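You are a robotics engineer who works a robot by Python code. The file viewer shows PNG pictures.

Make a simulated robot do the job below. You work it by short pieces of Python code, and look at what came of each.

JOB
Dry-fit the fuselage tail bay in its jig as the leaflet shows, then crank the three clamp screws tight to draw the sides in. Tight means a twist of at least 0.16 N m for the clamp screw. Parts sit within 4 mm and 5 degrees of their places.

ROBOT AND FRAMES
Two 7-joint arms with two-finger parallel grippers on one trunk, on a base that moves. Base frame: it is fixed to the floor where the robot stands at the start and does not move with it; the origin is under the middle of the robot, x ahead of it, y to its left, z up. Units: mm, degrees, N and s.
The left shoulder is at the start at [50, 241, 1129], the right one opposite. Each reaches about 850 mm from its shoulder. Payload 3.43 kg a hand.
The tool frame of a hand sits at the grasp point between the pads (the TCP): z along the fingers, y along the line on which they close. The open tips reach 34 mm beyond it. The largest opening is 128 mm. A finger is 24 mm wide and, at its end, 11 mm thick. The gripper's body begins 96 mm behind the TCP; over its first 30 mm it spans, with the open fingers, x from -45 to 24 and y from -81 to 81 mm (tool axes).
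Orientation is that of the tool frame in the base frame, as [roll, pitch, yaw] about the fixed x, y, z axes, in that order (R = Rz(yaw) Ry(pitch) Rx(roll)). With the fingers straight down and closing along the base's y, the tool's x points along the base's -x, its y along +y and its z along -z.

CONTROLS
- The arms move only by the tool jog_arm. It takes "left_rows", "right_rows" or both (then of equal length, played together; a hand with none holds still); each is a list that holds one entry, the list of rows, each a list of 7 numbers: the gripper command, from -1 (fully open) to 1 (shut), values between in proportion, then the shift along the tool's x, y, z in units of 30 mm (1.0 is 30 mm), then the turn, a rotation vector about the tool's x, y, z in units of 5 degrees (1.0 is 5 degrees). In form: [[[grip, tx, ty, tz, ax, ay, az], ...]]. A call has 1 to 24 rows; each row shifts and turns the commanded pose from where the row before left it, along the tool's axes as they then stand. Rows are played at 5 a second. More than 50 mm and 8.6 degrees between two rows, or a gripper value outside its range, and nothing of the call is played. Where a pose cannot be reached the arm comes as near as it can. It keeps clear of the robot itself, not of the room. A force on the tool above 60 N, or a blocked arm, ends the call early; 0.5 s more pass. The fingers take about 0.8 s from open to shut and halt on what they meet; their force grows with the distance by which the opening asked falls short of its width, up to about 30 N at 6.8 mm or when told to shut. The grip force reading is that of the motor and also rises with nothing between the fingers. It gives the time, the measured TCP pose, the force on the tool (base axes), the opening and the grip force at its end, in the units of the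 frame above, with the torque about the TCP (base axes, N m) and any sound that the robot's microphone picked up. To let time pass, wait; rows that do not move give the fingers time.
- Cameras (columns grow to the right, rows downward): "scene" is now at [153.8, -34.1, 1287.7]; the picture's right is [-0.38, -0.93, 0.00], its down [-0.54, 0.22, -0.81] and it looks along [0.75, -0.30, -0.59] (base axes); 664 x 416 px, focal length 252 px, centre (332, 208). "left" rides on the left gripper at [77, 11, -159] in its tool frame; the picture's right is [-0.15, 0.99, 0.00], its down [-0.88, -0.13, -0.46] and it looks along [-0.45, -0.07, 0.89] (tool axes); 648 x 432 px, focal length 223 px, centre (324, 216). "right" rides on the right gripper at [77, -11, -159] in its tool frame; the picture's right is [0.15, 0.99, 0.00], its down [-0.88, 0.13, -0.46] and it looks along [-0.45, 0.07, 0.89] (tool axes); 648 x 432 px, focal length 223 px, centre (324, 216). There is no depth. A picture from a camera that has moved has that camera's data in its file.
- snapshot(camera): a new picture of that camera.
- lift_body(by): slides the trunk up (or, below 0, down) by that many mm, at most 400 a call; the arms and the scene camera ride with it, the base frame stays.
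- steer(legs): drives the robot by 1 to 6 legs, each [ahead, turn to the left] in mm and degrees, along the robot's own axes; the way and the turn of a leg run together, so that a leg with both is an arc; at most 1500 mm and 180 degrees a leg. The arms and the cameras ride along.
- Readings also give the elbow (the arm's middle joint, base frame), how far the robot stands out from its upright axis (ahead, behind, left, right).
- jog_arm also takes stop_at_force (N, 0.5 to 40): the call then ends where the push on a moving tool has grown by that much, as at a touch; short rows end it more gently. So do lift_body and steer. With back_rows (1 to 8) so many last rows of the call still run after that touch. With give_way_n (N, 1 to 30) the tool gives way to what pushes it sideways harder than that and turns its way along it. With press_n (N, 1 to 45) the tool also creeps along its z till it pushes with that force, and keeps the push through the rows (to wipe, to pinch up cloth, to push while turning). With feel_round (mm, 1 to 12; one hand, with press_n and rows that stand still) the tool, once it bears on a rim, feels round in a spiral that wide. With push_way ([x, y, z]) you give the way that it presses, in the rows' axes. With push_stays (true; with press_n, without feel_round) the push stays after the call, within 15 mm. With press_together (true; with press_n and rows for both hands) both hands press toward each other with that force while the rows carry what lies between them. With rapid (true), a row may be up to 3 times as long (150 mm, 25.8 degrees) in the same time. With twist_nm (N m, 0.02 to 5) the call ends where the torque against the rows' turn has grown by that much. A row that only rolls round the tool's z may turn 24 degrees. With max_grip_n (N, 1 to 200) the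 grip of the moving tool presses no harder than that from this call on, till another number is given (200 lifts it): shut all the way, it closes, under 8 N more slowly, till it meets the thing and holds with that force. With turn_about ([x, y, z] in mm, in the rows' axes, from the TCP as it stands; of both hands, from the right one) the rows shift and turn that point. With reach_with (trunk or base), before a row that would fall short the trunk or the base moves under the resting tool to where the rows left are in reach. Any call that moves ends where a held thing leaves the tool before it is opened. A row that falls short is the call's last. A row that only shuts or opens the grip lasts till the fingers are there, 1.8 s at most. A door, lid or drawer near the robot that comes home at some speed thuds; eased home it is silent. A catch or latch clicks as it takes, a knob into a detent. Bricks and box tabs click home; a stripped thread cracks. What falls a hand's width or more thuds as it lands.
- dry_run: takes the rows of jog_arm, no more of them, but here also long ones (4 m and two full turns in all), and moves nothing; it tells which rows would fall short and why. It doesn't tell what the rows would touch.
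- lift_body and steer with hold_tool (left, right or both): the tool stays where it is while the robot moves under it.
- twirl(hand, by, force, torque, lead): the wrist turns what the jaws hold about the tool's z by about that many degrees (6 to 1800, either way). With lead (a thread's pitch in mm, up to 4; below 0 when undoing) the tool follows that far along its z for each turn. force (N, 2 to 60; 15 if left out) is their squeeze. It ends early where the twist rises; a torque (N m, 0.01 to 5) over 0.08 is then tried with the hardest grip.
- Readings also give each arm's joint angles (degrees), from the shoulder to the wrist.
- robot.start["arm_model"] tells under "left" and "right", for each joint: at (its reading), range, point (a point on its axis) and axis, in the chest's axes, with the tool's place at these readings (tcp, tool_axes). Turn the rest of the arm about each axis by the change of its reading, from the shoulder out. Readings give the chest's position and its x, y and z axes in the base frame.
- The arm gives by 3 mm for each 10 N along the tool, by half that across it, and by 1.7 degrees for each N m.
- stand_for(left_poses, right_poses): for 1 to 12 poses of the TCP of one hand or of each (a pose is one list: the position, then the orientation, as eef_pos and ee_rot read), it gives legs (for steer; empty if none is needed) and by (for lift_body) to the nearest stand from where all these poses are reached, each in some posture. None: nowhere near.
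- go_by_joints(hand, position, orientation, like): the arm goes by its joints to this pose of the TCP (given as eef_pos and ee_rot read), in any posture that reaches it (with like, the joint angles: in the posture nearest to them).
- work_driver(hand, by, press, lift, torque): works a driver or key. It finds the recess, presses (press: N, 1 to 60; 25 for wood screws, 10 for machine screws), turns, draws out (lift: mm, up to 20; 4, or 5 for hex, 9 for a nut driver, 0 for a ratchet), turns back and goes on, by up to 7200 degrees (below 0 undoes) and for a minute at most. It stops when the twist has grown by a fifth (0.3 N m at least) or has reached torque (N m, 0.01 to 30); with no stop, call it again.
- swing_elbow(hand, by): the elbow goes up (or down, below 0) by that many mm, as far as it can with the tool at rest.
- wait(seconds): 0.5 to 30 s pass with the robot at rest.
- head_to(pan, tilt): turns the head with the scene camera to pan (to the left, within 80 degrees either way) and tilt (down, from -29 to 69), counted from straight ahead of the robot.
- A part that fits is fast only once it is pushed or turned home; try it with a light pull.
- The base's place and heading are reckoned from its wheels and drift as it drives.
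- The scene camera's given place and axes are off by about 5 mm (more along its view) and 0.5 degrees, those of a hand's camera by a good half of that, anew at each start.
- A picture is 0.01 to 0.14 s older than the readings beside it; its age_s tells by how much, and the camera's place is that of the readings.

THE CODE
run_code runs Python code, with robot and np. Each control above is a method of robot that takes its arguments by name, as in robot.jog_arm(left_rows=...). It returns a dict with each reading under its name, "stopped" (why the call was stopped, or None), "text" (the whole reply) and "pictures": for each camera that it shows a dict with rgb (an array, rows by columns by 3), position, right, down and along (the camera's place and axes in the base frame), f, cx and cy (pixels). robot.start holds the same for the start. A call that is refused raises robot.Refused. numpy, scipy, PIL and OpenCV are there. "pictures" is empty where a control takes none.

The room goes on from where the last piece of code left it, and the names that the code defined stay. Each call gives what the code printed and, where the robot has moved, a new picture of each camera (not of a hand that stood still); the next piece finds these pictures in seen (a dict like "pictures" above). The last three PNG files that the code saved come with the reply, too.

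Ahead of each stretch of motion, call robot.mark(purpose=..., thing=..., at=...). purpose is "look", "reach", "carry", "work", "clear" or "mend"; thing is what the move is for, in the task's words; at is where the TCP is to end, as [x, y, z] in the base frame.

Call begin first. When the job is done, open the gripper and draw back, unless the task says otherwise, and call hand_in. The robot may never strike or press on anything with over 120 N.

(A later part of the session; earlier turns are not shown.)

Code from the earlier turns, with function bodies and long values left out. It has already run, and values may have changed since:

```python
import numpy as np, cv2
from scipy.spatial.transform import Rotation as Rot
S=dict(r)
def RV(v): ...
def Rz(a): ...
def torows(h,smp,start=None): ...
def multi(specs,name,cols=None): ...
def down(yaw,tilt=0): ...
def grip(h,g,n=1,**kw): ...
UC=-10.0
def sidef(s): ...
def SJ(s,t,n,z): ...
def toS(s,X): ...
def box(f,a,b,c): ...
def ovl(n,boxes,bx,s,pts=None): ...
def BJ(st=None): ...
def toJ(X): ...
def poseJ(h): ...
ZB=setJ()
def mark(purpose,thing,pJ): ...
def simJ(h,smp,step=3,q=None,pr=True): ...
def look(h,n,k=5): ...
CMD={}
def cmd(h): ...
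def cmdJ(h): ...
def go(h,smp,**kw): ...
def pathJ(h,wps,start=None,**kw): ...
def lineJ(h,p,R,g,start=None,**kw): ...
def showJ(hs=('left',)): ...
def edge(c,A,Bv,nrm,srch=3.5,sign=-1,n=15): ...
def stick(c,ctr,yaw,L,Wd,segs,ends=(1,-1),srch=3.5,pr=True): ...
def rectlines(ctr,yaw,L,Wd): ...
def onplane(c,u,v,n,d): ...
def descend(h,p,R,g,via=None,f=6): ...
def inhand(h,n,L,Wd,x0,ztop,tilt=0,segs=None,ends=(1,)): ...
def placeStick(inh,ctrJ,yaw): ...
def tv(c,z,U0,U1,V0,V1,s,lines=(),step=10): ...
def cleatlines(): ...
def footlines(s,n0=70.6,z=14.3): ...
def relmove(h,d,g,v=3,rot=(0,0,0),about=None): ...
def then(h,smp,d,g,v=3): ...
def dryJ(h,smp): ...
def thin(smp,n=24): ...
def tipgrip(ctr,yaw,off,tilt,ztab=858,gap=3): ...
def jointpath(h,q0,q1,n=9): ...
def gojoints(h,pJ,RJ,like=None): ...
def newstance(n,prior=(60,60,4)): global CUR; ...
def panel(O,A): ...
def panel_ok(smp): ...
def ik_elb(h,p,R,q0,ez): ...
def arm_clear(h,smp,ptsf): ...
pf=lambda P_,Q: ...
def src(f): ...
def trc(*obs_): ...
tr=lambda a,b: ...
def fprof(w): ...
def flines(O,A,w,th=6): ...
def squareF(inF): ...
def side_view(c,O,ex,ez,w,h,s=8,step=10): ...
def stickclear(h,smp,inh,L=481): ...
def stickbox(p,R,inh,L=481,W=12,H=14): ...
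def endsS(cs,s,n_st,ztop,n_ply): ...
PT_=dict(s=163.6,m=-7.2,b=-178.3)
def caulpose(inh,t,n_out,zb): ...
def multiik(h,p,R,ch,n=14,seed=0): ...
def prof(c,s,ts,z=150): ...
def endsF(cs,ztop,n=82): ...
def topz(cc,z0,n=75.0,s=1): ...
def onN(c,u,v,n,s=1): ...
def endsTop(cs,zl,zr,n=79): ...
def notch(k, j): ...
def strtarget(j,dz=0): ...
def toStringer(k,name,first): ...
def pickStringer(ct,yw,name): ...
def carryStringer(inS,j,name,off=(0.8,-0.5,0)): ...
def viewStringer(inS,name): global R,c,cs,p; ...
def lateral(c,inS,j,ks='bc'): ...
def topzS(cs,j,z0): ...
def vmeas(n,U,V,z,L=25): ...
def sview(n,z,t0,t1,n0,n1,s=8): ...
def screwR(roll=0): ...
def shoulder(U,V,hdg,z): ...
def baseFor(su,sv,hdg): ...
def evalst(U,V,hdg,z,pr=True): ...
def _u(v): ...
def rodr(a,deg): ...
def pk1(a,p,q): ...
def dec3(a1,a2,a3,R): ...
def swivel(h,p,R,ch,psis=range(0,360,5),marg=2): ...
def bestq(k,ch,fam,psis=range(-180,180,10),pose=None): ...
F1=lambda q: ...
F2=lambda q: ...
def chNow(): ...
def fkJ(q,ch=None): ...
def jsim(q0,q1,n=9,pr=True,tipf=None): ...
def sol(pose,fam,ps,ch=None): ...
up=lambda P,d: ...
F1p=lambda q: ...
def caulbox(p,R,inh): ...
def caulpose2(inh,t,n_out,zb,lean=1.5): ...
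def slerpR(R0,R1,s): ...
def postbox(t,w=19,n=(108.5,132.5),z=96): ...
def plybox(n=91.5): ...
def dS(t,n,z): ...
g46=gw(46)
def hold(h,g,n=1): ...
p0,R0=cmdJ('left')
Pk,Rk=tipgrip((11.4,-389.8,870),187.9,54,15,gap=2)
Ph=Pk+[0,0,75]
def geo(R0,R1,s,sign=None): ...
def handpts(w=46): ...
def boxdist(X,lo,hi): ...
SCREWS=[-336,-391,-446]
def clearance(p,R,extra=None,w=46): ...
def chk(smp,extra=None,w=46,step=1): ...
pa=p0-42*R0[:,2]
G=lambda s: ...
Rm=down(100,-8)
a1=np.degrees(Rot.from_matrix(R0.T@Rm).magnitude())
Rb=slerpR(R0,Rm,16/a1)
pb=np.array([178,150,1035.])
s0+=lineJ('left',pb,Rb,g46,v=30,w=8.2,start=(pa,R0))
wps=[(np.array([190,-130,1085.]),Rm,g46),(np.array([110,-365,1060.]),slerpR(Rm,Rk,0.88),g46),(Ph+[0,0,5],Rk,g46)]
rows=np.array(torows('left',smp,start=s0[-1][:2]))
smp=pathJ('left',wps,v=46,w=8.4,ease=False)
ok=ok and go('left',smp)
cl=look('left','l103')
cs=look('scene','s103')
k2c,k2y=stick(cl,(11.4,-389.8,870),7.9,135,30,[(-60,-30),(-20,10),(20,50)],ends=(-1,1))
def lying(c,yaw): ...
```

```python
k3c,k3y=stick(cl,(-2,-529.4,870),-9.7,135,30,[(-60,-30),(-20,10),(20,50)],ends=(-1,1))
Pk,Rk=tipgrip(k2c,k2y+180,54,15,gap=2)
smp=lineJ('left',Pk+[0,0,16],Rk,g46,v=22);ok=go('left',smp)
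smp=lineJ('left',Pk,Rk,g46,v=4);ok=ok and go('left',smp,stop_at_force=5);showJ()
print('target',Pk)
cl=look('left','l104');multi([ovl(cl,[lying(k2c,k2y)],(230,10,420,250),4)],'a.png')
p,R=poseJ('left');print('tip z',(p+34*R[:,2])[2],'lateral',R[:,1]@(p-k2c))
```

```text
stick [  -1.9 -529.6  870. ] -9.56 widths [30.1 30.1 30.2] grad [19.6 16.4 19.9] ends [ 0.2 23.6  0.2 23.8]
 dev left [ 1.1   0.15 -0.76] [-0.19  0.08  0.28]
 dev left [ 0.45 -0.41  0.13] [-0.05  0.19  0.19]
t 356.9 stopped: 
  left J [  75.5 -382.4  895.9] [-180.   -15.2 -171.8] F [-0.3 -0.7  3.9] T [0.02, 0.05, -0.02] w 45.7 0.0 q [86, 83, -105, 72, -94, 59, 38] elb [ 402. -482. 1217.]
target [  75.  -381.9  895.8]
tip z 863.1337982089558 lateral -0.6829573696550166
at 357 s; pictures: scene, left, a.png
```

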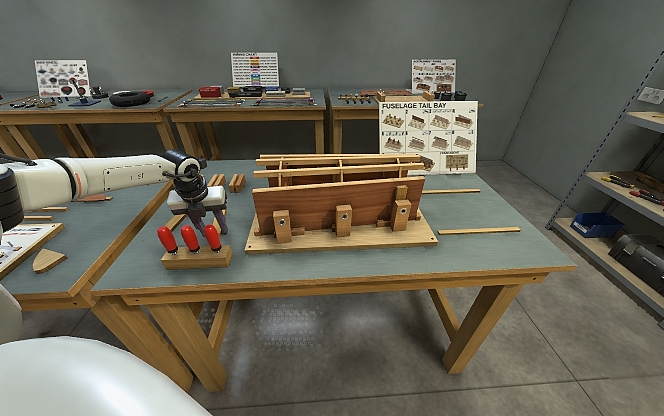

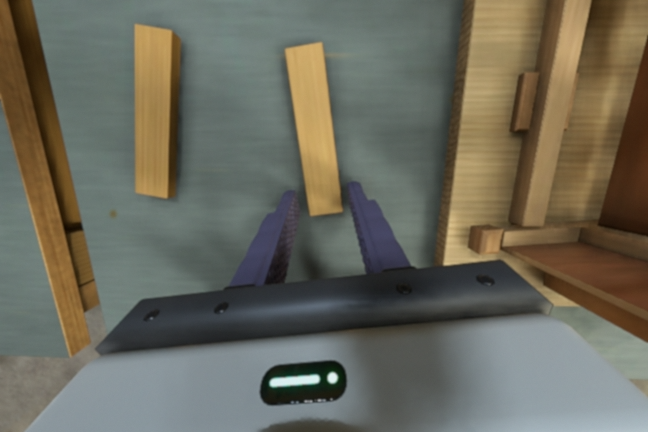

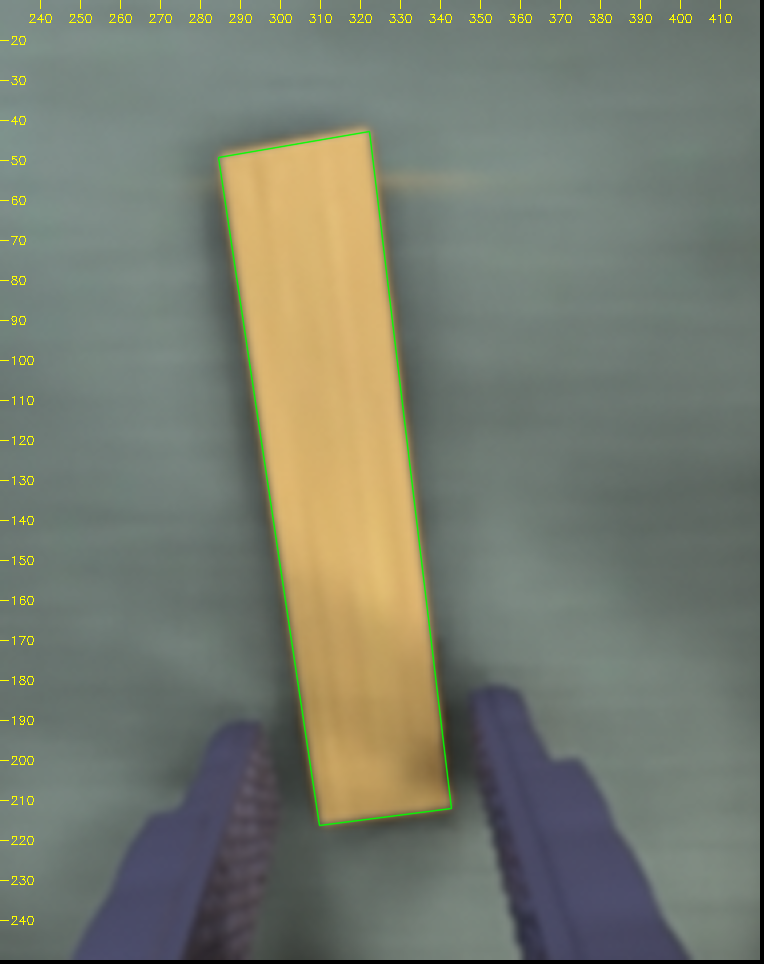

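```python
smp=relmove('left',[0,0,1.5],1,v=2);smp=smp+[smp[-1]]*3
go('left',smp);showJ()
cl=look('left','l105');p,R=poseJ('left')
c2,y2=stick(cl,[k2c[0],k2c[1],871.8],k2y,135,30,[(-60,-30),(-20,10),(10,35)],ends=(-1,1))
A=Rz(y2+180);inK2=(R.T@(c2-p),R.T@A)
np.set_printoptions(precision=2);print(inK2);np.set_printoptions(precision=1)
multi([ovl(cl,[caulbox(p,R,inK2)],(230,10,420,250),4)],'a.png')
```

```text
dev left [ 0.27 -0.28 -1.37] [-0.02  0.13 -0.39]
t 357.7 stopped: 
  left J [  75.5 -382.4  896. ] [-180.   -15.2 -172.4] F [ 0.1  0.8 -0.4] T [-0.03, 0.03, 0.0] w 29.0 29.5 q [86, 83, -105, 72, -94, 59, 38] elb [ 400. -481. 1216.]
stick [  12.7 -391.4  871.8] 7.67 widths [29.6 29.6 29.6] grad [43.5 44.6 38.5] ends [-0.4 47.2 -0.4 28.5]
(array([54.8 , -0.58, 39.95]), array([[ 0.97, -0.  ,  0.26],
       [-0.  , -1.  , -0.  ],
       [ 0.26,  0.  , -0.97]]))
at 358 s; pictures: scene, left, a.png
```

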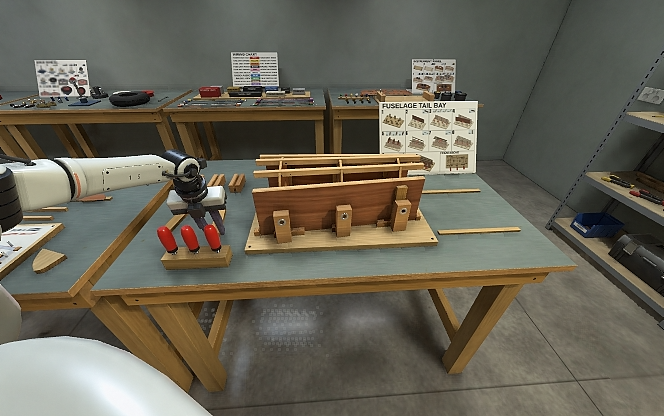

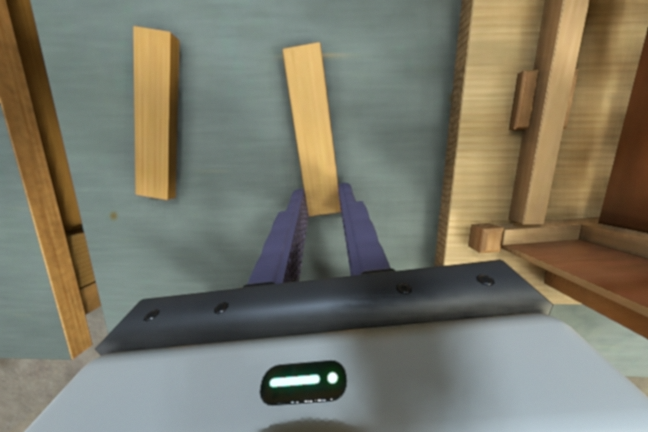

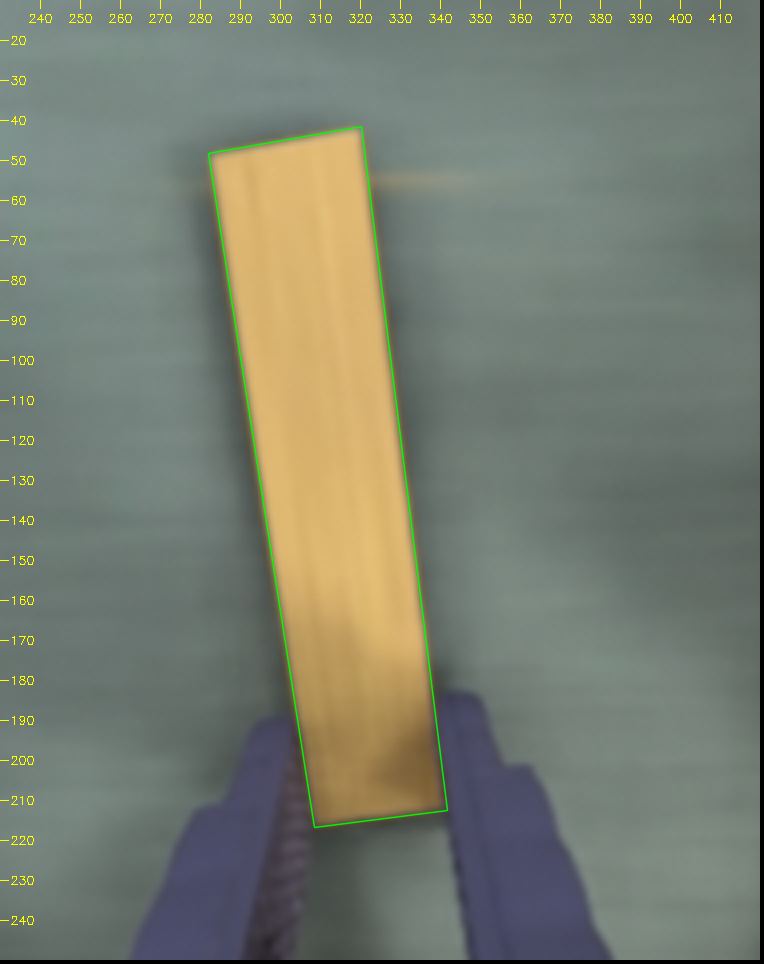

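```python
c2,y2=stick(cl,[k2c[0],k2c[1],870.8],k2y,135,30,[(-60,-30),(-20,10),(10,35)],ends=(-1,1))
A=Rz(y2+180);inK2=(R.T@(c2-p),R.T@A);inK2[0][1]=0
inK2=(inK2[0],down(0,15.2).T@np.eye(3));print(inK2)
def caulpts(inh): return np.array([inh[0]+inh[1]@np.array([a,b,c]) for a in(-67.5,-30,0,30,67.5) for b in(-15,15) for c in(0,-12)])
tipK2=inK2[0]+67.5*inK2[1][:,0]
p0,R0=cmdJ('left');ph,Rh=caulpose2(inK2,PT_['m']-1,113,110);Rm=down(100,-8)
wps=[(p0+[0,0,60],R0,1),(np.array([105,-375,1050.]),slerpR(R0,Rm,0.2),1),(np.array([190,-250,1105.]),Rm,1),(np.array([185,-60,1135.]),slerpR(Rm,Rh,0.75),1),(ph+[10,-3,6],slerpR(Rm,Rh,0.99),1),(ph,Rh,1)]
smp=pathJ('left',wps,v=44,w=8.3,ease=False)
print(len(smp));o=simJ('left',smp,step=3);chk(smp,caulpts(inK2),30)
def dryall(h,smp):
    k=int(np.ceil(len(smp)/24));s=smp[k-1::k] if len(smp)%k==0 else smp[k-1::k]+[smp[-1]]
    return robot.dry_run(**{h+'_rows':[torows(h,s,start=cmd(h))]})['text']
print(dryall('left',smp+lineJ('left',*caulpose2(inK2,PT_['m']-1,102,0),1,start=(ph,Rh))))
```

```text
stick [  12.6 -391.4  870.8] 7.67 widths [29.7 29.8 29.8] grad [43.3 44.4 38.4] ends [-0.1 47.1  0.  28.4]
(array([54.6,  0. , 40.9]), array([[ 1. ,  0. ,  0.3],
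       [-0. , -1. ,  0. ],
       [ 0.3, -0. , -1. ]]))
26
0 [  90   85 -101   75  -96   67   38] 0.0 tcp [  77. -382.  940.] elb [ 410. -490. 1223.]
3 [101  87 -93  80 -97  90  17] 0.0 tcp [ 108. -367. 1044.] elb [ 417. -497. 1232.]
6 [104  83 -91  84 -95 100   0] 0.0 tcp [ 138. -326. 1071.] elb [ 403. -483. 1240.]
9 [105  78 -90  86 -92 107 -16] 0.0 tcp [ 167. -283. 1090.] elb [ 386. -461. 1249.]
12 [106  70 -91  90 -92 113 -28] 0.0 tcp [ 188. -237. 1106.] elb [ 365. -427. 1261.]
15 [ 110   60  -99   98 -102  113  -32] 0.0 tcp [ 188. -181. 1116.] elb [ 347. -380. 1283.]
18 [ 111   50 -105  104 -113  113  -38] 0.0 tcp [ 187. -125. 1125.] elb [ 336. -328. 1300.]
21 [ 112   41 -112  108 -127  111  -46] 0.0 tcp [ 182.  -69. 1132.] elb [ 335. -281. 1311.]
24 [ 111   35 -123  107 -143  101  -57] 0.0 tcp [ 151.  -13. 1124.] elb [ 336. -250. 1312.]
25 [ 110   33 -127  104 -149   96  -60] 0.0 tcp [ 132.    4. 1116.] elb [ 335. -243. 1308.]
0 [  77 -382  940] screws 38 | 1 [  86 -380  983] string 58 | 2 [  96 -375 1019] screws 60 | 3 [ 108 -367 1044] screws 50 | 4 [ 119 -355 1058] string 44 | 5 [ 128 -341 1065] string 15 | 6 [ 138 -326 1071] side 0 | 7 [ 148 -312 1078] side 0 | 8 [ 158 -298 1084] side 0 | 9 [ 167 -283 1090] side 0 | 10 [ 177 -269 1097] cauls 11 | 11 [ 184 -253 1102] cauls 36 | 12 [ 188 -237 1106] posts 50 | 13 [ 189 -219 1110] posts 55 | 14 [ 189 -200 1113] posts 61 | 15 [ 188 -181 1116] cauls 68 | 16 [ 188 -163 1119] cauls 72 | 17 [ 187 -144 1122] side 76 | 18 [ 187 -125 1125] posts 74 | 19 [ 186 -106 1128] posts 66 | 20 [ 186  -88 1131] posts 58 | 21 [ 182  -69 1132] posts 49 | 22 [ 175  -50 1132] posts 37 | 23 [ 165  -31 1129] posts 26 | 24 [ 151  -13 1124] cauls 18 | 25 [ 132    4 1116] cauls 0 | 
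every row is in reach
at 358 s; pictures: scene
```

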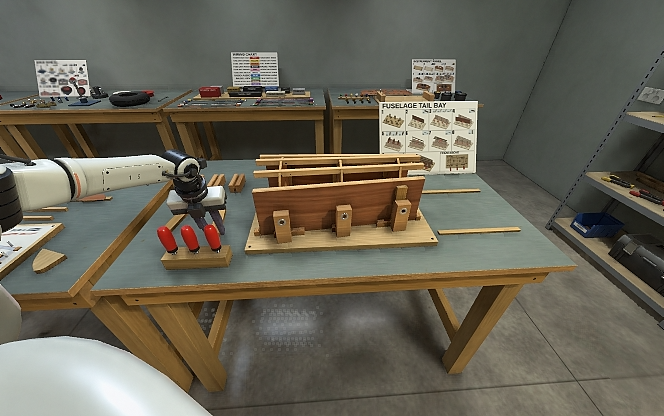

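```python
Rm=down(98,2)
l0=lineJ('left',p0+[3,0,70],R0,1,v=26)
wps=[(np.array([125,-385,1075.]),slerpR(R0,Rm,0.15),1),(np.array([175,-355,1105.]),slerpR(R0,Rm,0.55),1),(np.array([190,-240,1115.]),Rm,1),(np.array([185,-60,1135.]),slerpR(Rm,Rh,0.72),1),(ph+[10,-3,6],slerpR(Rm,Rh,0.98),1),(ph,Rh,1)]
smp=l0+pathJ('left',wps,v=46,w=8.4,ease=False,start=(p0+[3,0,70],R0))
print(len(smp));o=simJ('left',smp,step=3);chk(smp,caulpts(inK2),30)
rows=np.array(torows('left',smp,start=cmd('left')));print(np.round(np.linalg.norm(rows[:,1:4],axis=1)*30),np.round(np.linalg.norm(rows[:,4:],axis=1)*5,1))
print(dryall('left',smp))
```

```text
29
0 [  88   84 -103   74  -95   64   38] 0.0 tcp [  76. -382.  920.] elb [ 406. -487. 1220.]
3 [ 97  90 -95  81 -98  80  32] 0.0 tcp [  96. -383. 1008.] elb [ 427. -507. 1227.]
6 [104  93 -87  88 -97  96  15] 0.0 tcp [ 141. -375. 1084.] elb [ 442. -519. 1228.]
9 [106  92 -85  92 -92 103  -5] 0.0 tcp [ 171. -348. 1103.] elb [ 438. -516. 1230.]
12 [106  84 -85  92 -88 106 -20] 0.0 tcp [ 184. -286. 1111.] elb [ 407. -487. 1242.]
15 [106  73 -86  93 -90 108 -31] 0.0 tcp [ 189. -222. 1117.] elb [ 373. -442. 1257.]
18 [ 106   63  -90  100 -102  111  -35] 0.0 tcp [ 188. -168. 1123.] elb [ 349. -392. 1272.]
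21 [ 107   52  -97  105 -115  112  -41] 0.0 tcp [ 187. -115. 1129.] elb [ 335. -338. 1285.]
24 [ 108   43 -105  108 -129  111  -49] 0.0 tcp [ 181.  -62. 1133.] elb [ 330. -289. 1294.]
27 [ 107   37 -117  106 -146  103  -60] 0.0 tcp [ 149.  -11. 1124.] elb [ 331. -257. 1294.]
28 [ 106   36 -122  104 -152   98  -63] 0.0 tcp [ 132.    4. 1116.] elb [ 330. -250. 1291.]
0 [  76 -382  920] screws 19 | 1 [  77 -382  944] screws 41 | 2 [  78 -382  967] string 52 | 3 [  96 -383 1008] screws 58 | 4 [ 113 -383 1043] screws 50 | 5 [ 128 -380 1069] screws 55 | 6 [ 141 -375 1084] screws 64 | 7 [ 152 -369 1091] string 47 | 8 [ 163 -361 1098] string 31 | 9 [ 171 -348 1103] side 24 | 10 [ 177 -331 1107] side 24 | 11 [ 181 -309 1109] side 24 | 12 [ 184 -286 1111] side 32 | 13 [ 187 -263 1113] cauls 48 | 14 [ 189 -242 1115] cauls 67 | 15 [ 189 -222 1117] cauls 72 | 16 [ 189 -204 1119] cauls 75 | 17 [ 189 -186 1121] cauls 79 | 18 [ 188 -168 1123] cauls 82 | 19 [ 188 -150 1125] side 83 | 20 [ 187 -133 1127] posts 78 | 21 [ 187 -115 1129] posts 71 | 22 [ 186  -97 1131] posts 65 | 23 [ 185  -79 1133] posts 59 | 24 [ 181  -62 1133] posts 50 | 25 [ 173  -45 1131] posts 38 | 26 [ 162  -28 1128] posts 26 | 27 [ 149  -11 1124] posts 19 | 28 [ 132    4 1116] cauls 0 | 
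[23. 23. 23. 45. 39. 30. 20. 15. 15. 16. 19. 22. 23. 23. 21. 20. 18. 18.
 18. 18. 18. 18. 18. 18. 18. 19. 20. 21. 25.] [0.  0.  0.  5.2 5.2 6.4 8.2 8.2 8.2 8.2 8.2 8.2 8.2 8.2 8.2 8.2 8.2 8.2
 8.2 8.2 8.2 8.2 8.2 8.2 8.2 8.2 8.2 8.2 8.2]
every row is in reach
at 358 s; pictures: scene
```

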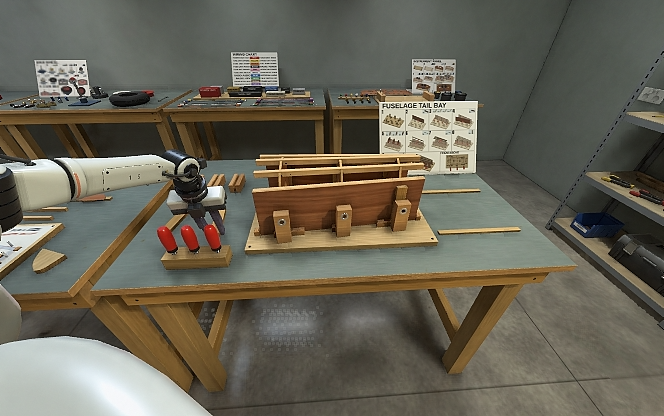

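```python
mark('carry','second caul',caulpose2(inK2,PT_['m'],102,0)[0])
def go2(h,smp,n,**kw):
    if not go(h,smp[:n],**kw): return False
    CMD[h]=smp[n-1][:2] if np.linalg.norm(CMD[h][0]-smp[n-1][0])<1.5 else CMD[h]
    return go(h,smp[n:],**kw)
ok=go2('left',smp,5);showJ()
cl=look('left','l106');cs=look('scene','s106');p,R=poseJ('left');B=caulbox(p,R,inK2);print('bottom',toS(1,p+R@tipK2))
multi([ovl(cl,[postbox(-7.7,20,(107.3,132.2),96.5),B],(250,0,350,70),12),ovl(cl,[plybox(),B],(200,60,420,230),4)],'a.png',cols=1)
```

```text
dev left [ 2.73 -0.67  2.4 ] [-0.15 -0.17  0.3 ]
 dev left [0.2  0.47 4.28] [ 0.1  -0.09 -0.31]
t 364.6 stopped: 
  left J [ 132.     4.6 1120.5] [-179.6   76.2    5.1] F [-0.7 -0.7 -0.3] T [0.02, -0.03, -0.02] w 29.0 29.8 q [114, 31, -132, 104, -146, 94, -57] elb [ 338. -237. 1329.]
bottom [ -7.4 113.5 114.2]
at 365 s; pictures: scene, left, a.png
```

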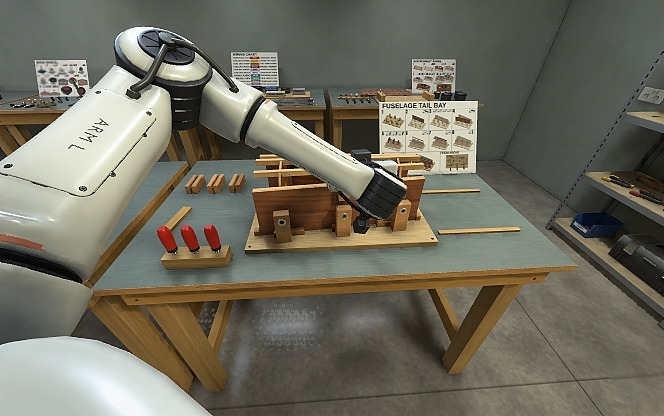

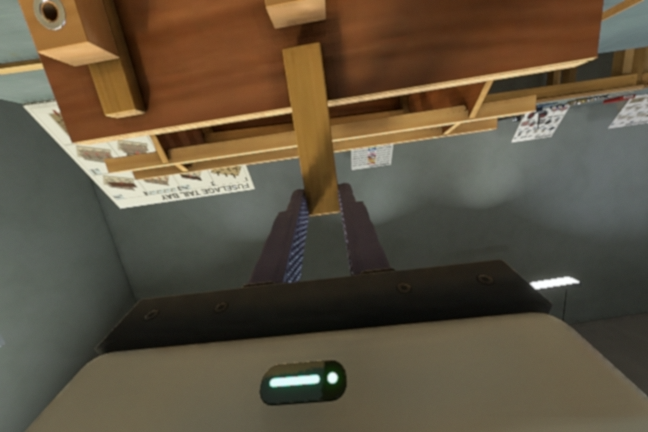

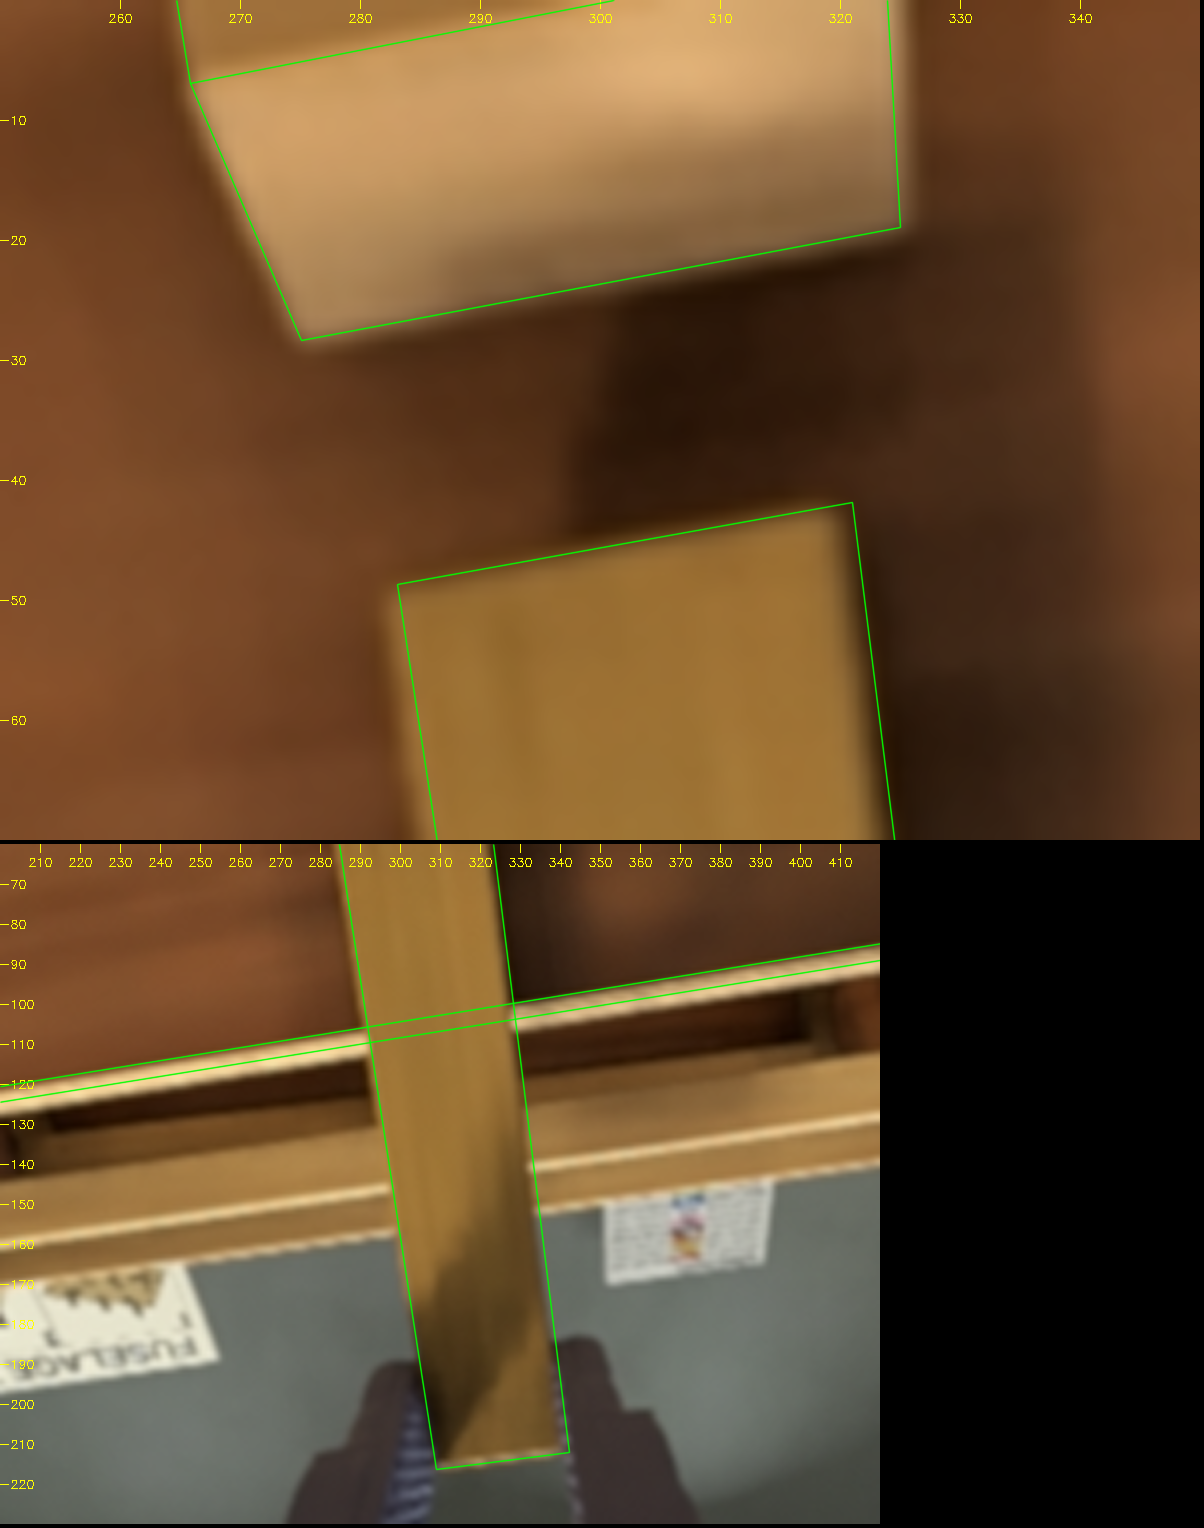

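```python
for t in (220,130,100,50,-50,-100,-150,-200):
    e=edge(cl,SJ(1,t-8,91.5,150),SJ(1,t+8,91.5,150),np.array([0,0,-1.]),3.5);print(t,np.round(e,1),end='; ')
tK=-8.9
w1=caulpose2(inK2,tK,104.5,104);w2=caulpose2(inK2,tK,103.8,80);w3=caulpose2(inK2,tK,102.8,24)
smp=lineJ('left',*w1,1,v=7);smp+=lineJ('left',*w2,1,v=8,start=w1);smp+=lineJ('left',*w3,1,v=8,start=w2)
ok=go('left',smp,stop_at_force=4);showJ()
cl=look('left','l107');p,R=poseJ('left');B=caulbox(p,R,inK2);print('bottom',toS(1,p+R@tipK2))
multi([ovl(cl,[postbox(-7.7,20,(107.3,132.2),97.5),B],(220,0,400,230),5)],'a.png')
```

```text
220 [-1.2 47.1]; 130 [-1.1 44. ]; 100 [-1.2 48.7]; 50 [-1.1 50. ]; -50 [-0.8 48.7]; -100 [-0.7 48.8]; -150 [-0.7 48.6]; -200 [-0.6 46.3];  dev left [ 0.14  1.24 -0.89] [ 0.18 -0.06 -0.21]
t 368.6 stopped: 
  left J [ 121.8    3.8 1029.3] [-179.3   76.2    5.5] F [0.5 0.2 0.2] T [-0.04, -0.04, -0.04] w 29.0 30.0 q [103, 28, -135, 97, -152, 92, -48] elb [ 334. -211. 1277.]
bottom [ -7.2 103.2  23.1]
at 369 s; pictures: scene, left, a.png
```

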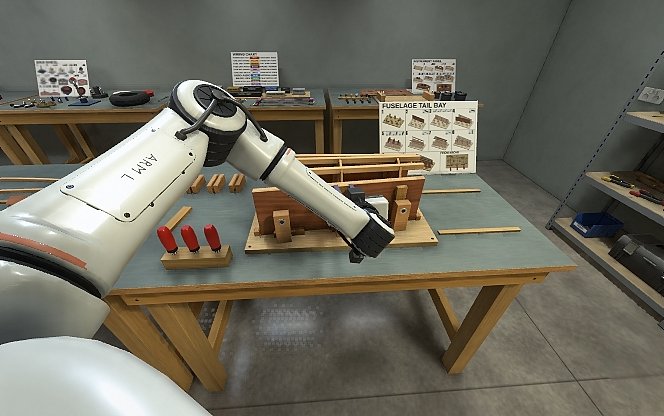

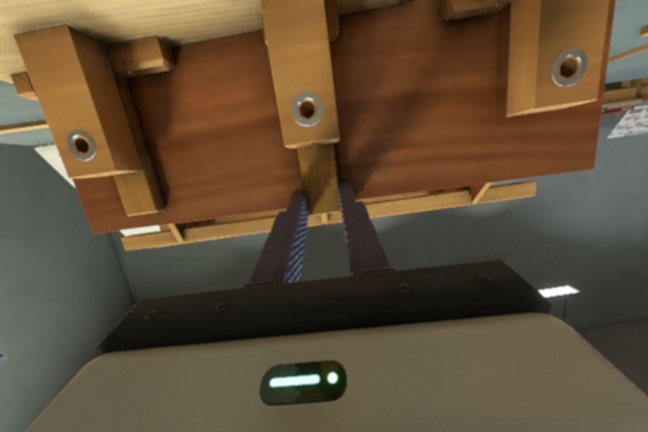

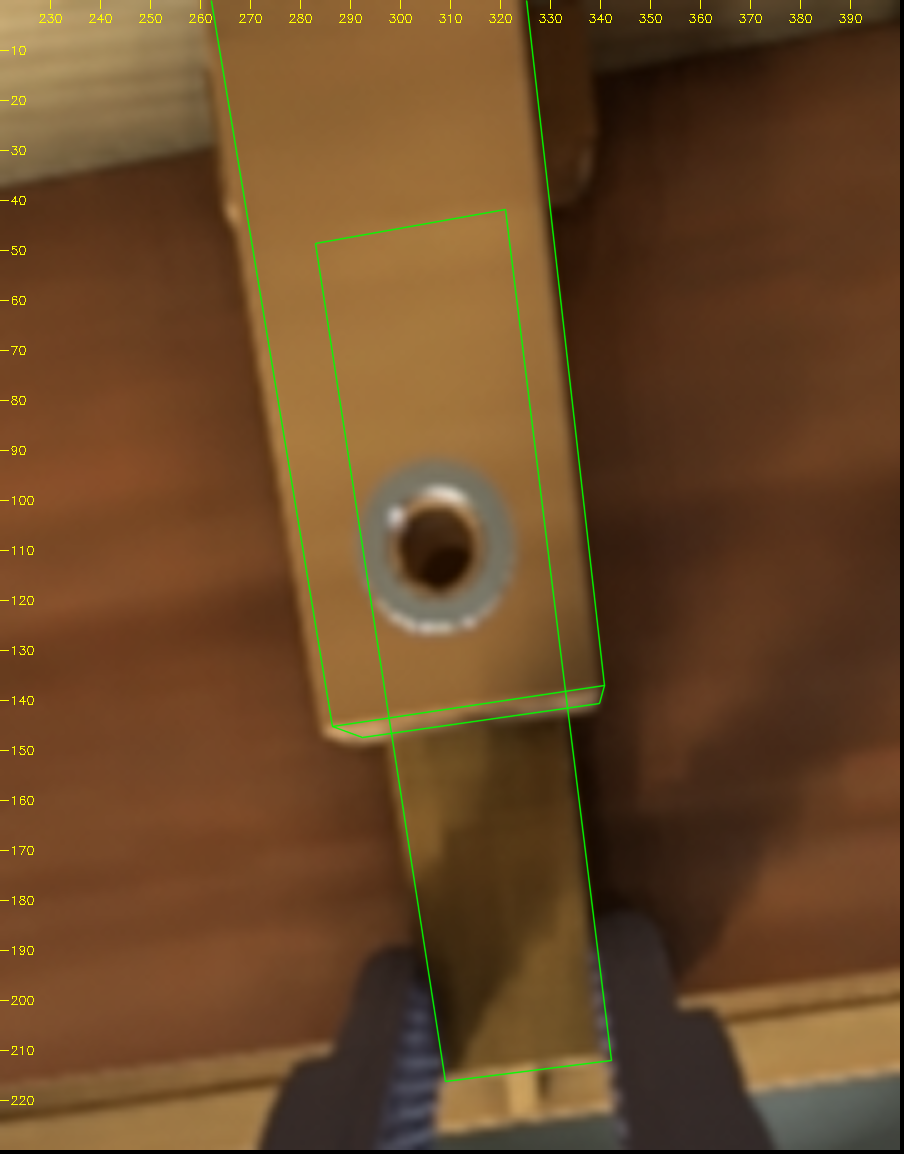

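```python
smp=relmove('left',dS(0.5,-0.5,-8),1,v=4);smp=then('left',smp,dS(0,0,-17),1,v=3)
ok=go('left',smp,stop_at_force=4);showJ()
cl=look('left','l108');p,R=poseJ('left');B=caulbox(p,R,inK2);print('bottom',toS(1,p+R@tipK2))
multi([ovl(cl,[postbox(-7.7,20,(107.3,132.2),97.5),B],(220,0,400,240),5)],'a.png')
```

```text
t 371.2 stopped: stopped in row 9 (left hand): the force on the tool changed 
  left J [ 121.     4.1 1007.9] [-179.9   76.2    5. ] F [0.4 0.1 0.4] T [0.01, -0.08, 0.02] w 29.0 29.7 q [100, 27, -135, 95, -153, 91, -47] elb [ 333. -204. 1260.]
bottom [ -7.3 102.4   1.7]
at 371 s; pictures: scene, left, a.png
```

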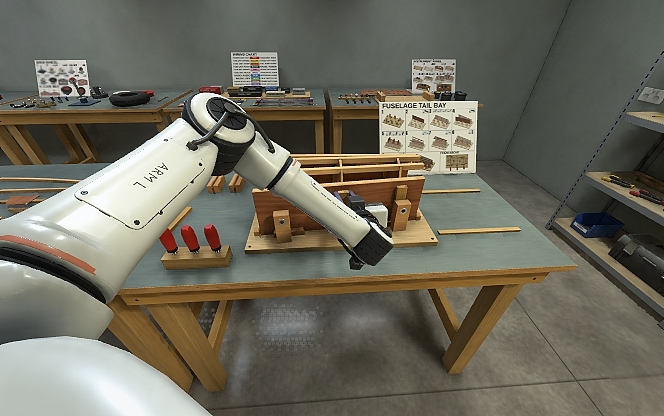

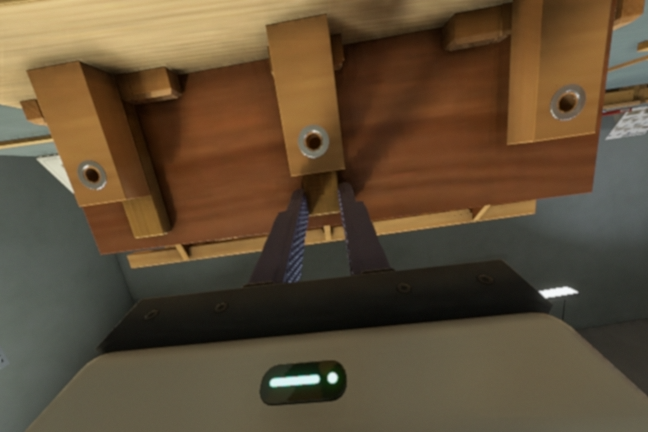

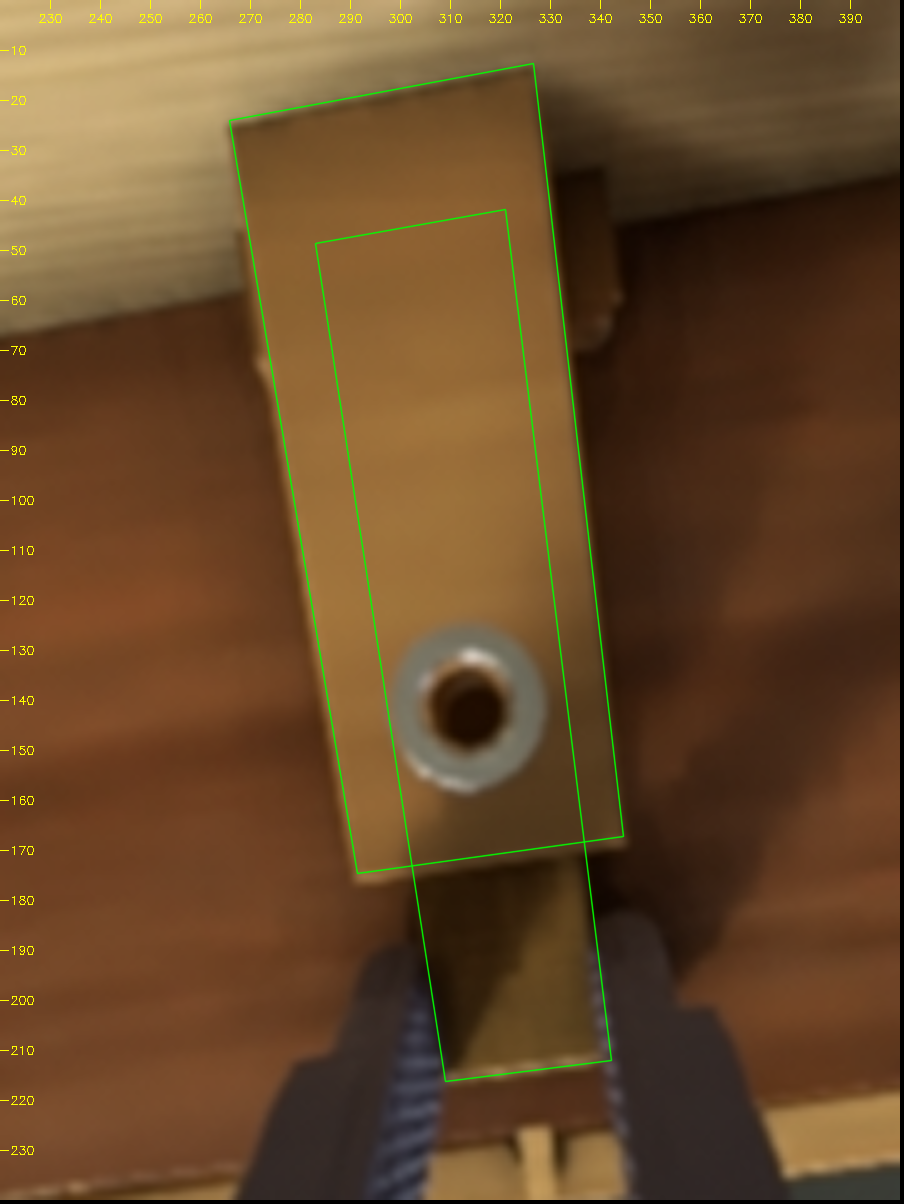

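```python
p,R=poseJ('left');mark('clear','second caul',p-42*R[:,2])
grip('left',g46);cl=look('left','l109')
p0,R0=cmdJ('left');pa=p0-42*R0[:,2]
Pk,Rk=tipgrip(k3c,k3y+180,54,22,gap=3.3);Ph=Pk+[0,0,80]
Rm=down(95,0);a1=np.degrees(Rot.from_matrix(R0.T@Rm).magnitude());Rb=slerpR(R0,Rm,16/a1);pb=np.array([180,-20,1040.])
s0=lineJ('left',pa,R0,g46,v=22);s0+=lineJ('left',pb,Rb,g46,v=30,w=8.2,start=(pa,R0))
wps=[(np.array([175,-150,1070.]),slerpR(R0,Rm,0.7),g46),(np.array([160,-290,1085.]),Rm,g46),(np.array([90,-500,1060.]),slerpR(Rm,Rk,0.88),g46),(Ph,Rk,g46)]
smp=pathJ('left',wps,v=46,w=8.4,start=(pb,Rb),ease=False)
print(len(s0),len(smp));o=simJ('left',s0+smp,step=3);chk(s0+smp,step=1);print(dryall('left',s0+smp))
inK3=(down(0,22).T@np.array([54+34*np.sin(np.radians(22)),0,870-Pk[2]]),down(0,22).T)
for zb in(110,0):
    P=caulpose2(inK3,PT_['b'],113 if zb else 102,zb);print(zb)
    for ps,q,el in swivel('left',*P,chNow(),range(-160,0,20)): print('  ',ps,np.round(q).astype(int),np.round(el))
```

```text
4 22
0 [ 100   26 -135   98 -152   95  -46] 0.0 tcp [ 141.    6. 1013.] elb [ 334. -201. 1264.]
3 [ 104   31 -125  106 -140  102  -41] 0.0 tcp [ 180.  -20. 1040.] elb [ 332. -225. 1280.]
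6 [ 106   42 -116  106 -125  102  -37] 0.0 tcp [ 178.  -72. 1052.] elb [ 329. -283. 1286.]
9 [ 109   53 -108  102 -110  101  -34] 0.0 tcp [ 176. -123. 1064.] elb [ 336. -345. 1284.]
12 [ 111   68 -103   96  -97  100  -37] 0.0 tcp [ 170. -200. 1075.] elb [ 362. -418. 1271.]
15 [ 113   80 -101   83  -88  102  -42] 0.0 tcp [ 156. -298. 1082.] elb [ 395. -473. 1251.]
18 [115  90 -99  79 -92  97 -31] 0.0 tcp [ 131. -376. 1075.] elb [ 428. -508. 1232.]
21 [115  96 -99  73 -95  90 -20] 0.0 tcp [ 106. -452. 1066.] elb [ 451. -526. 1218.]
24 [ 113   98 -106   62  -93   74  -12] 0.0 tcp [  76. -521. 1016.] elb [ 458. -531. 1213.]
25 [ 110   95 -113   55  -85   65  -13] 0.0 tcp [  64. -541.  977.] elb [ 450. -525. 1215.]
0 [ 141    6 1013] cauls 22 | 1 [ 162    8 1018] posts 30 | 2 [ 171   -6 1029] posts 39 | 3 [ 180  -20 1040] cauls 49 | 4 [ 179  -37 1044] cauls 47 | 5 [ 179  -54 1048] cauls 49 | 6 [ 178  -72 1052] side 47 | 7 [ 177  -89 1056] side 45 | 8 [ 177 -106 1060] side 44 | 9 [ 176 -123 1064] side 43 | 10 [ 175 -144 1068] side 41 | 11 [ 173 -169 1072] side 39 | 12 [ 170 -200 1075] side 37 | 13 [ 166 -234 1079] side 34 | 14 [ 161 -267 1082] side 34 | 15 [ 156 -298 1082] side 52 | 16 [ 148 -325 1081] screws 61 | 17 [ 140 -351 1078] screws 57 | 18 [ 131 -376 1075] screws 54 | 19 [ 123 -401 1072] screws 51 | 20 [ 114 -427 1069] screws 53 | 21 [ 106 -452 1066] screws 57 | 22 [  97 -477 1059] screws 63 | 23 [  87 -500 1042] screws 69 | 24 [  76 -521 1016] screws 78 | 25 [  64 -541  977] screws 67 | 
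every row is in reach
110
   -160 [ 20  22   2 130 -21 -94  31] [ 470. -297.  963.]
   -160 [  20   22    2  130  159   94 -149] [ 470. -297.  963.]
   -140 [ 21  40  -7 130 -11 -99  48] [ 432. -368. 1009.]
   -120 [  27   57  -21  130    0 -101   67] [ 400. -419. 1080.]
   -100 [ 52  72 -54 130  11 -99  85] [ 380. -444. 1167.]
   -80 [ 113   73 -121  130   21  -94  103] [ 373. -441. 1260.]
   -80 [ 113   73 -121  130 -159   94  -77] [ 373. -441. 1260.]
   -60 [-38 121  23 130  29 -86 120] [ 381. -409. 1347.]
   -60 [ -38  121   23  130 -151   86  -60] [ 381. -409. 1347.]
   -40 [-30 138   8 130  35 -76 136] [ 402. -353. 1418.]
   -40 [ -30  138    8  130 -145   76  -44] [ 402. -353. 1418.]
0
   -160 [  4  19   3 122 -27 -74  42] [ 540. -328.  935.]
   -160 [   4   19    3  122  153   74 -138] [ 540. -328.  935.]
   -140 [  5  36  -8 122 -21 -81  58] [ 491. -390.  976.]
   -140 [   5   36   -8  122  159   81 -122] [ 491. -390.  976.]
   -120 [ 11  52 -22 122 -14 -87  75] [ 442. -431. 1038.]
   -100 [ 31  66 -50 122  -5 -90  93] [ 398. -444. 1115.]
   -80 [  78   71 -104  122    4  -90  110] [ 365. -429. 1196.]
   -40 [-56 135  15 122  21 -82 145] [ 347. -323. 1335.]
   -40 [ -56  135   15  122 -159   82  -35] [ 347. -323. 1335.]
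at 372 s; pictures: scene, left
```

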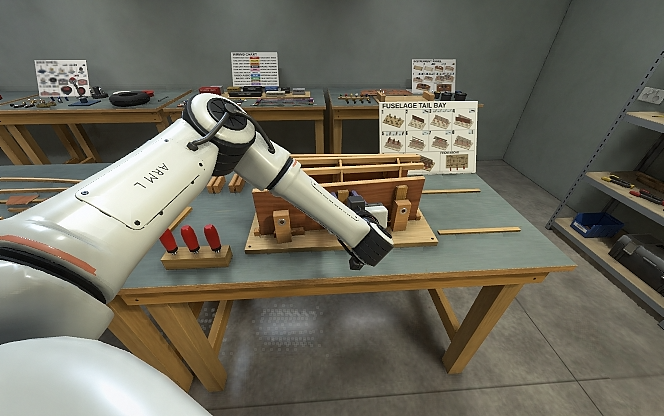

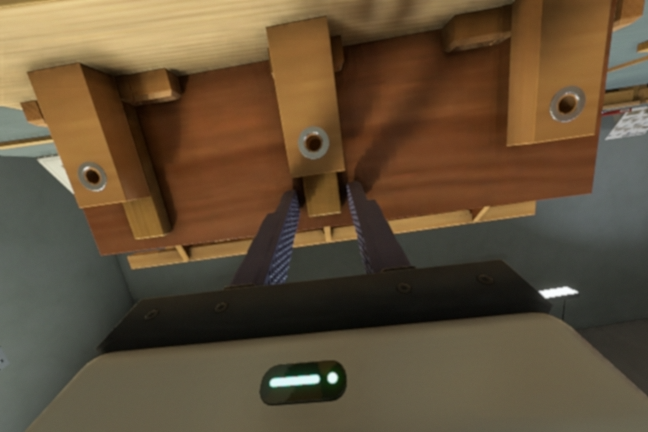

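```python
ok=go('left',s0)
mark('reach','third caul',Pk)
smp=pathJ('left',wps,v=46,w=8.4,ease=False);print(len(smp))
ok=ok and go('left',smp);showJ()
cl=look('left','l110');cs=look('scene','s110')
k3c,k3y=stick(cl,k3c,k3y,135,30,[(-60,-30),(-20,10),(20,50)],ends=(-1,1))
multi([ovl(cl,[lying(k3c,k3y)],(200,40,450,300),4),(cs,(240,140,440,260),5,{})],'a.png')
```

```text
dev left [ 0.74 -0.36 -0.59] [ 0.2   0.13 -0.06]
22
 dev left [ 2.59 -1.68 -1.8 ] [ 0.21  0.11 -0.  ]
t 378.1 stopped: 
  left J [  66.5 -542.3  975.3] [179.8 -22.1 170.5] F [-0.8  0.2 -0.5] T [0.0, -0.02, 0.01] w 45.8 0.0 q [100, 96, -104, 56, -83, 64, -13] elb [ 453. -528. 1217.]
stick [  -2.6 -527.6  870. ] -9.63 widths [30.2 30.1 30.2] grad [27.9 27.1 28.1] ends [ 0.3 22.6  0.3 30.7]
at 378 s; pictures: scene, left
```

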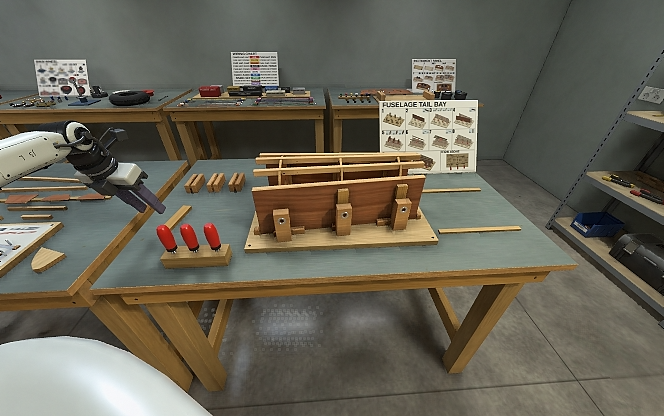

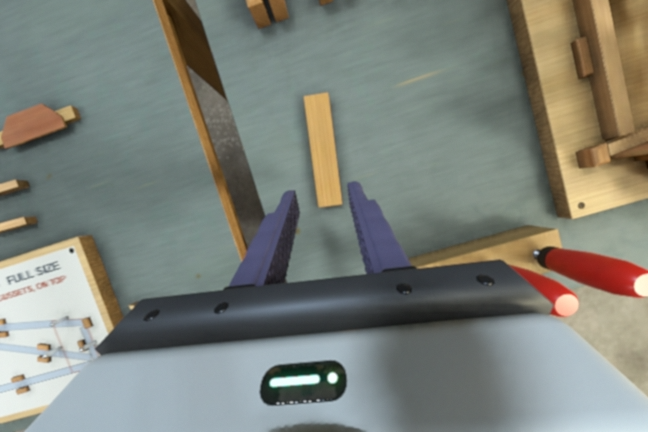

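```python
Pk,Rk=tipgrip(k3c,k3y+180,54,21,gap=3.5);print(clearance(Pk,Rk))
smp=lineJ('left',Pk+[0,0,18],Rk,g46,v=20);ok=go('left',smp)
smp=lineJ('left',Pk,Rk,g46,v=4);ok=ok and go('left',smp,stop_at_force=5);showJ()
p,R=poseJ('left');print('target',Pk,'tip z',(p+34*R[:,2])[2],'lateral',R[:,1]@(p-k3c))
if ok and abs(R[:,1]@(p-k3c))<2.5 and S['left_wrist_force'][2]<2.5:
    grip('left',1);showJ()
cl=look('left','l111');p,R=poseJ('left')
c3,y3=stick(cl,[k3c[0],k3c[1],870.6],k3y,135,30,[(-60,-30),(-20,10),(10,35)],ends=(-1,1))
multi([ovl(cl,[lying(c3,y3)],(230,10,420,250),4)],'a.png')
```

```text
{'side': np.float64(212.5867953768614), 'string': np.float64(210.29829146118547), 'posts': np.float64(274.724879359444), 'cauls': np.float64(276.20090518864384), 'screws': np.float64(14.273771804235613), 'bench': np.float64(3.320816025227373)}
 dev left [-0.46  0.1  -1.17] [ 0.29  0.1  -0.02]
 dev left [ 0.48  0.96 -0.71] [-0.19  0.11  0.02]
t 380.6 stopped: 
  left J [  63.2 -537.7  896.6] [-179.8  -21.1  170.3] F [0.3 0.9 0.5] T [0.04, 0.04, 0.03] w 45.8 0.1 q [89, 90, -115, 50, -66, 50, -18] elb [ 427. -506. 1216.]
target [  62.7 -538.6  897.4] tip z 864.9238511291 lateral 0.8977110850032115
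t 381.4 stopped: 
  left J [  63.8 -539.2  896.2] [-179.8  -21.1  170.3] F [-0.   0.5 -0.8] T [0.05, -0.01, 0.02] w 28.7 30.3 q [89, 90, -115, 50, -66, 50, -18] elb [ 427. -506. 1216.]
stick [  -3.  -529.2  870.6] -9.04 widths [29.9 29.9 29.8] grad [37.7 37.  35. ] ends [ 0.  30.2  0.1 19.7]
at 381 s; pictures: scene, left, a.png
```

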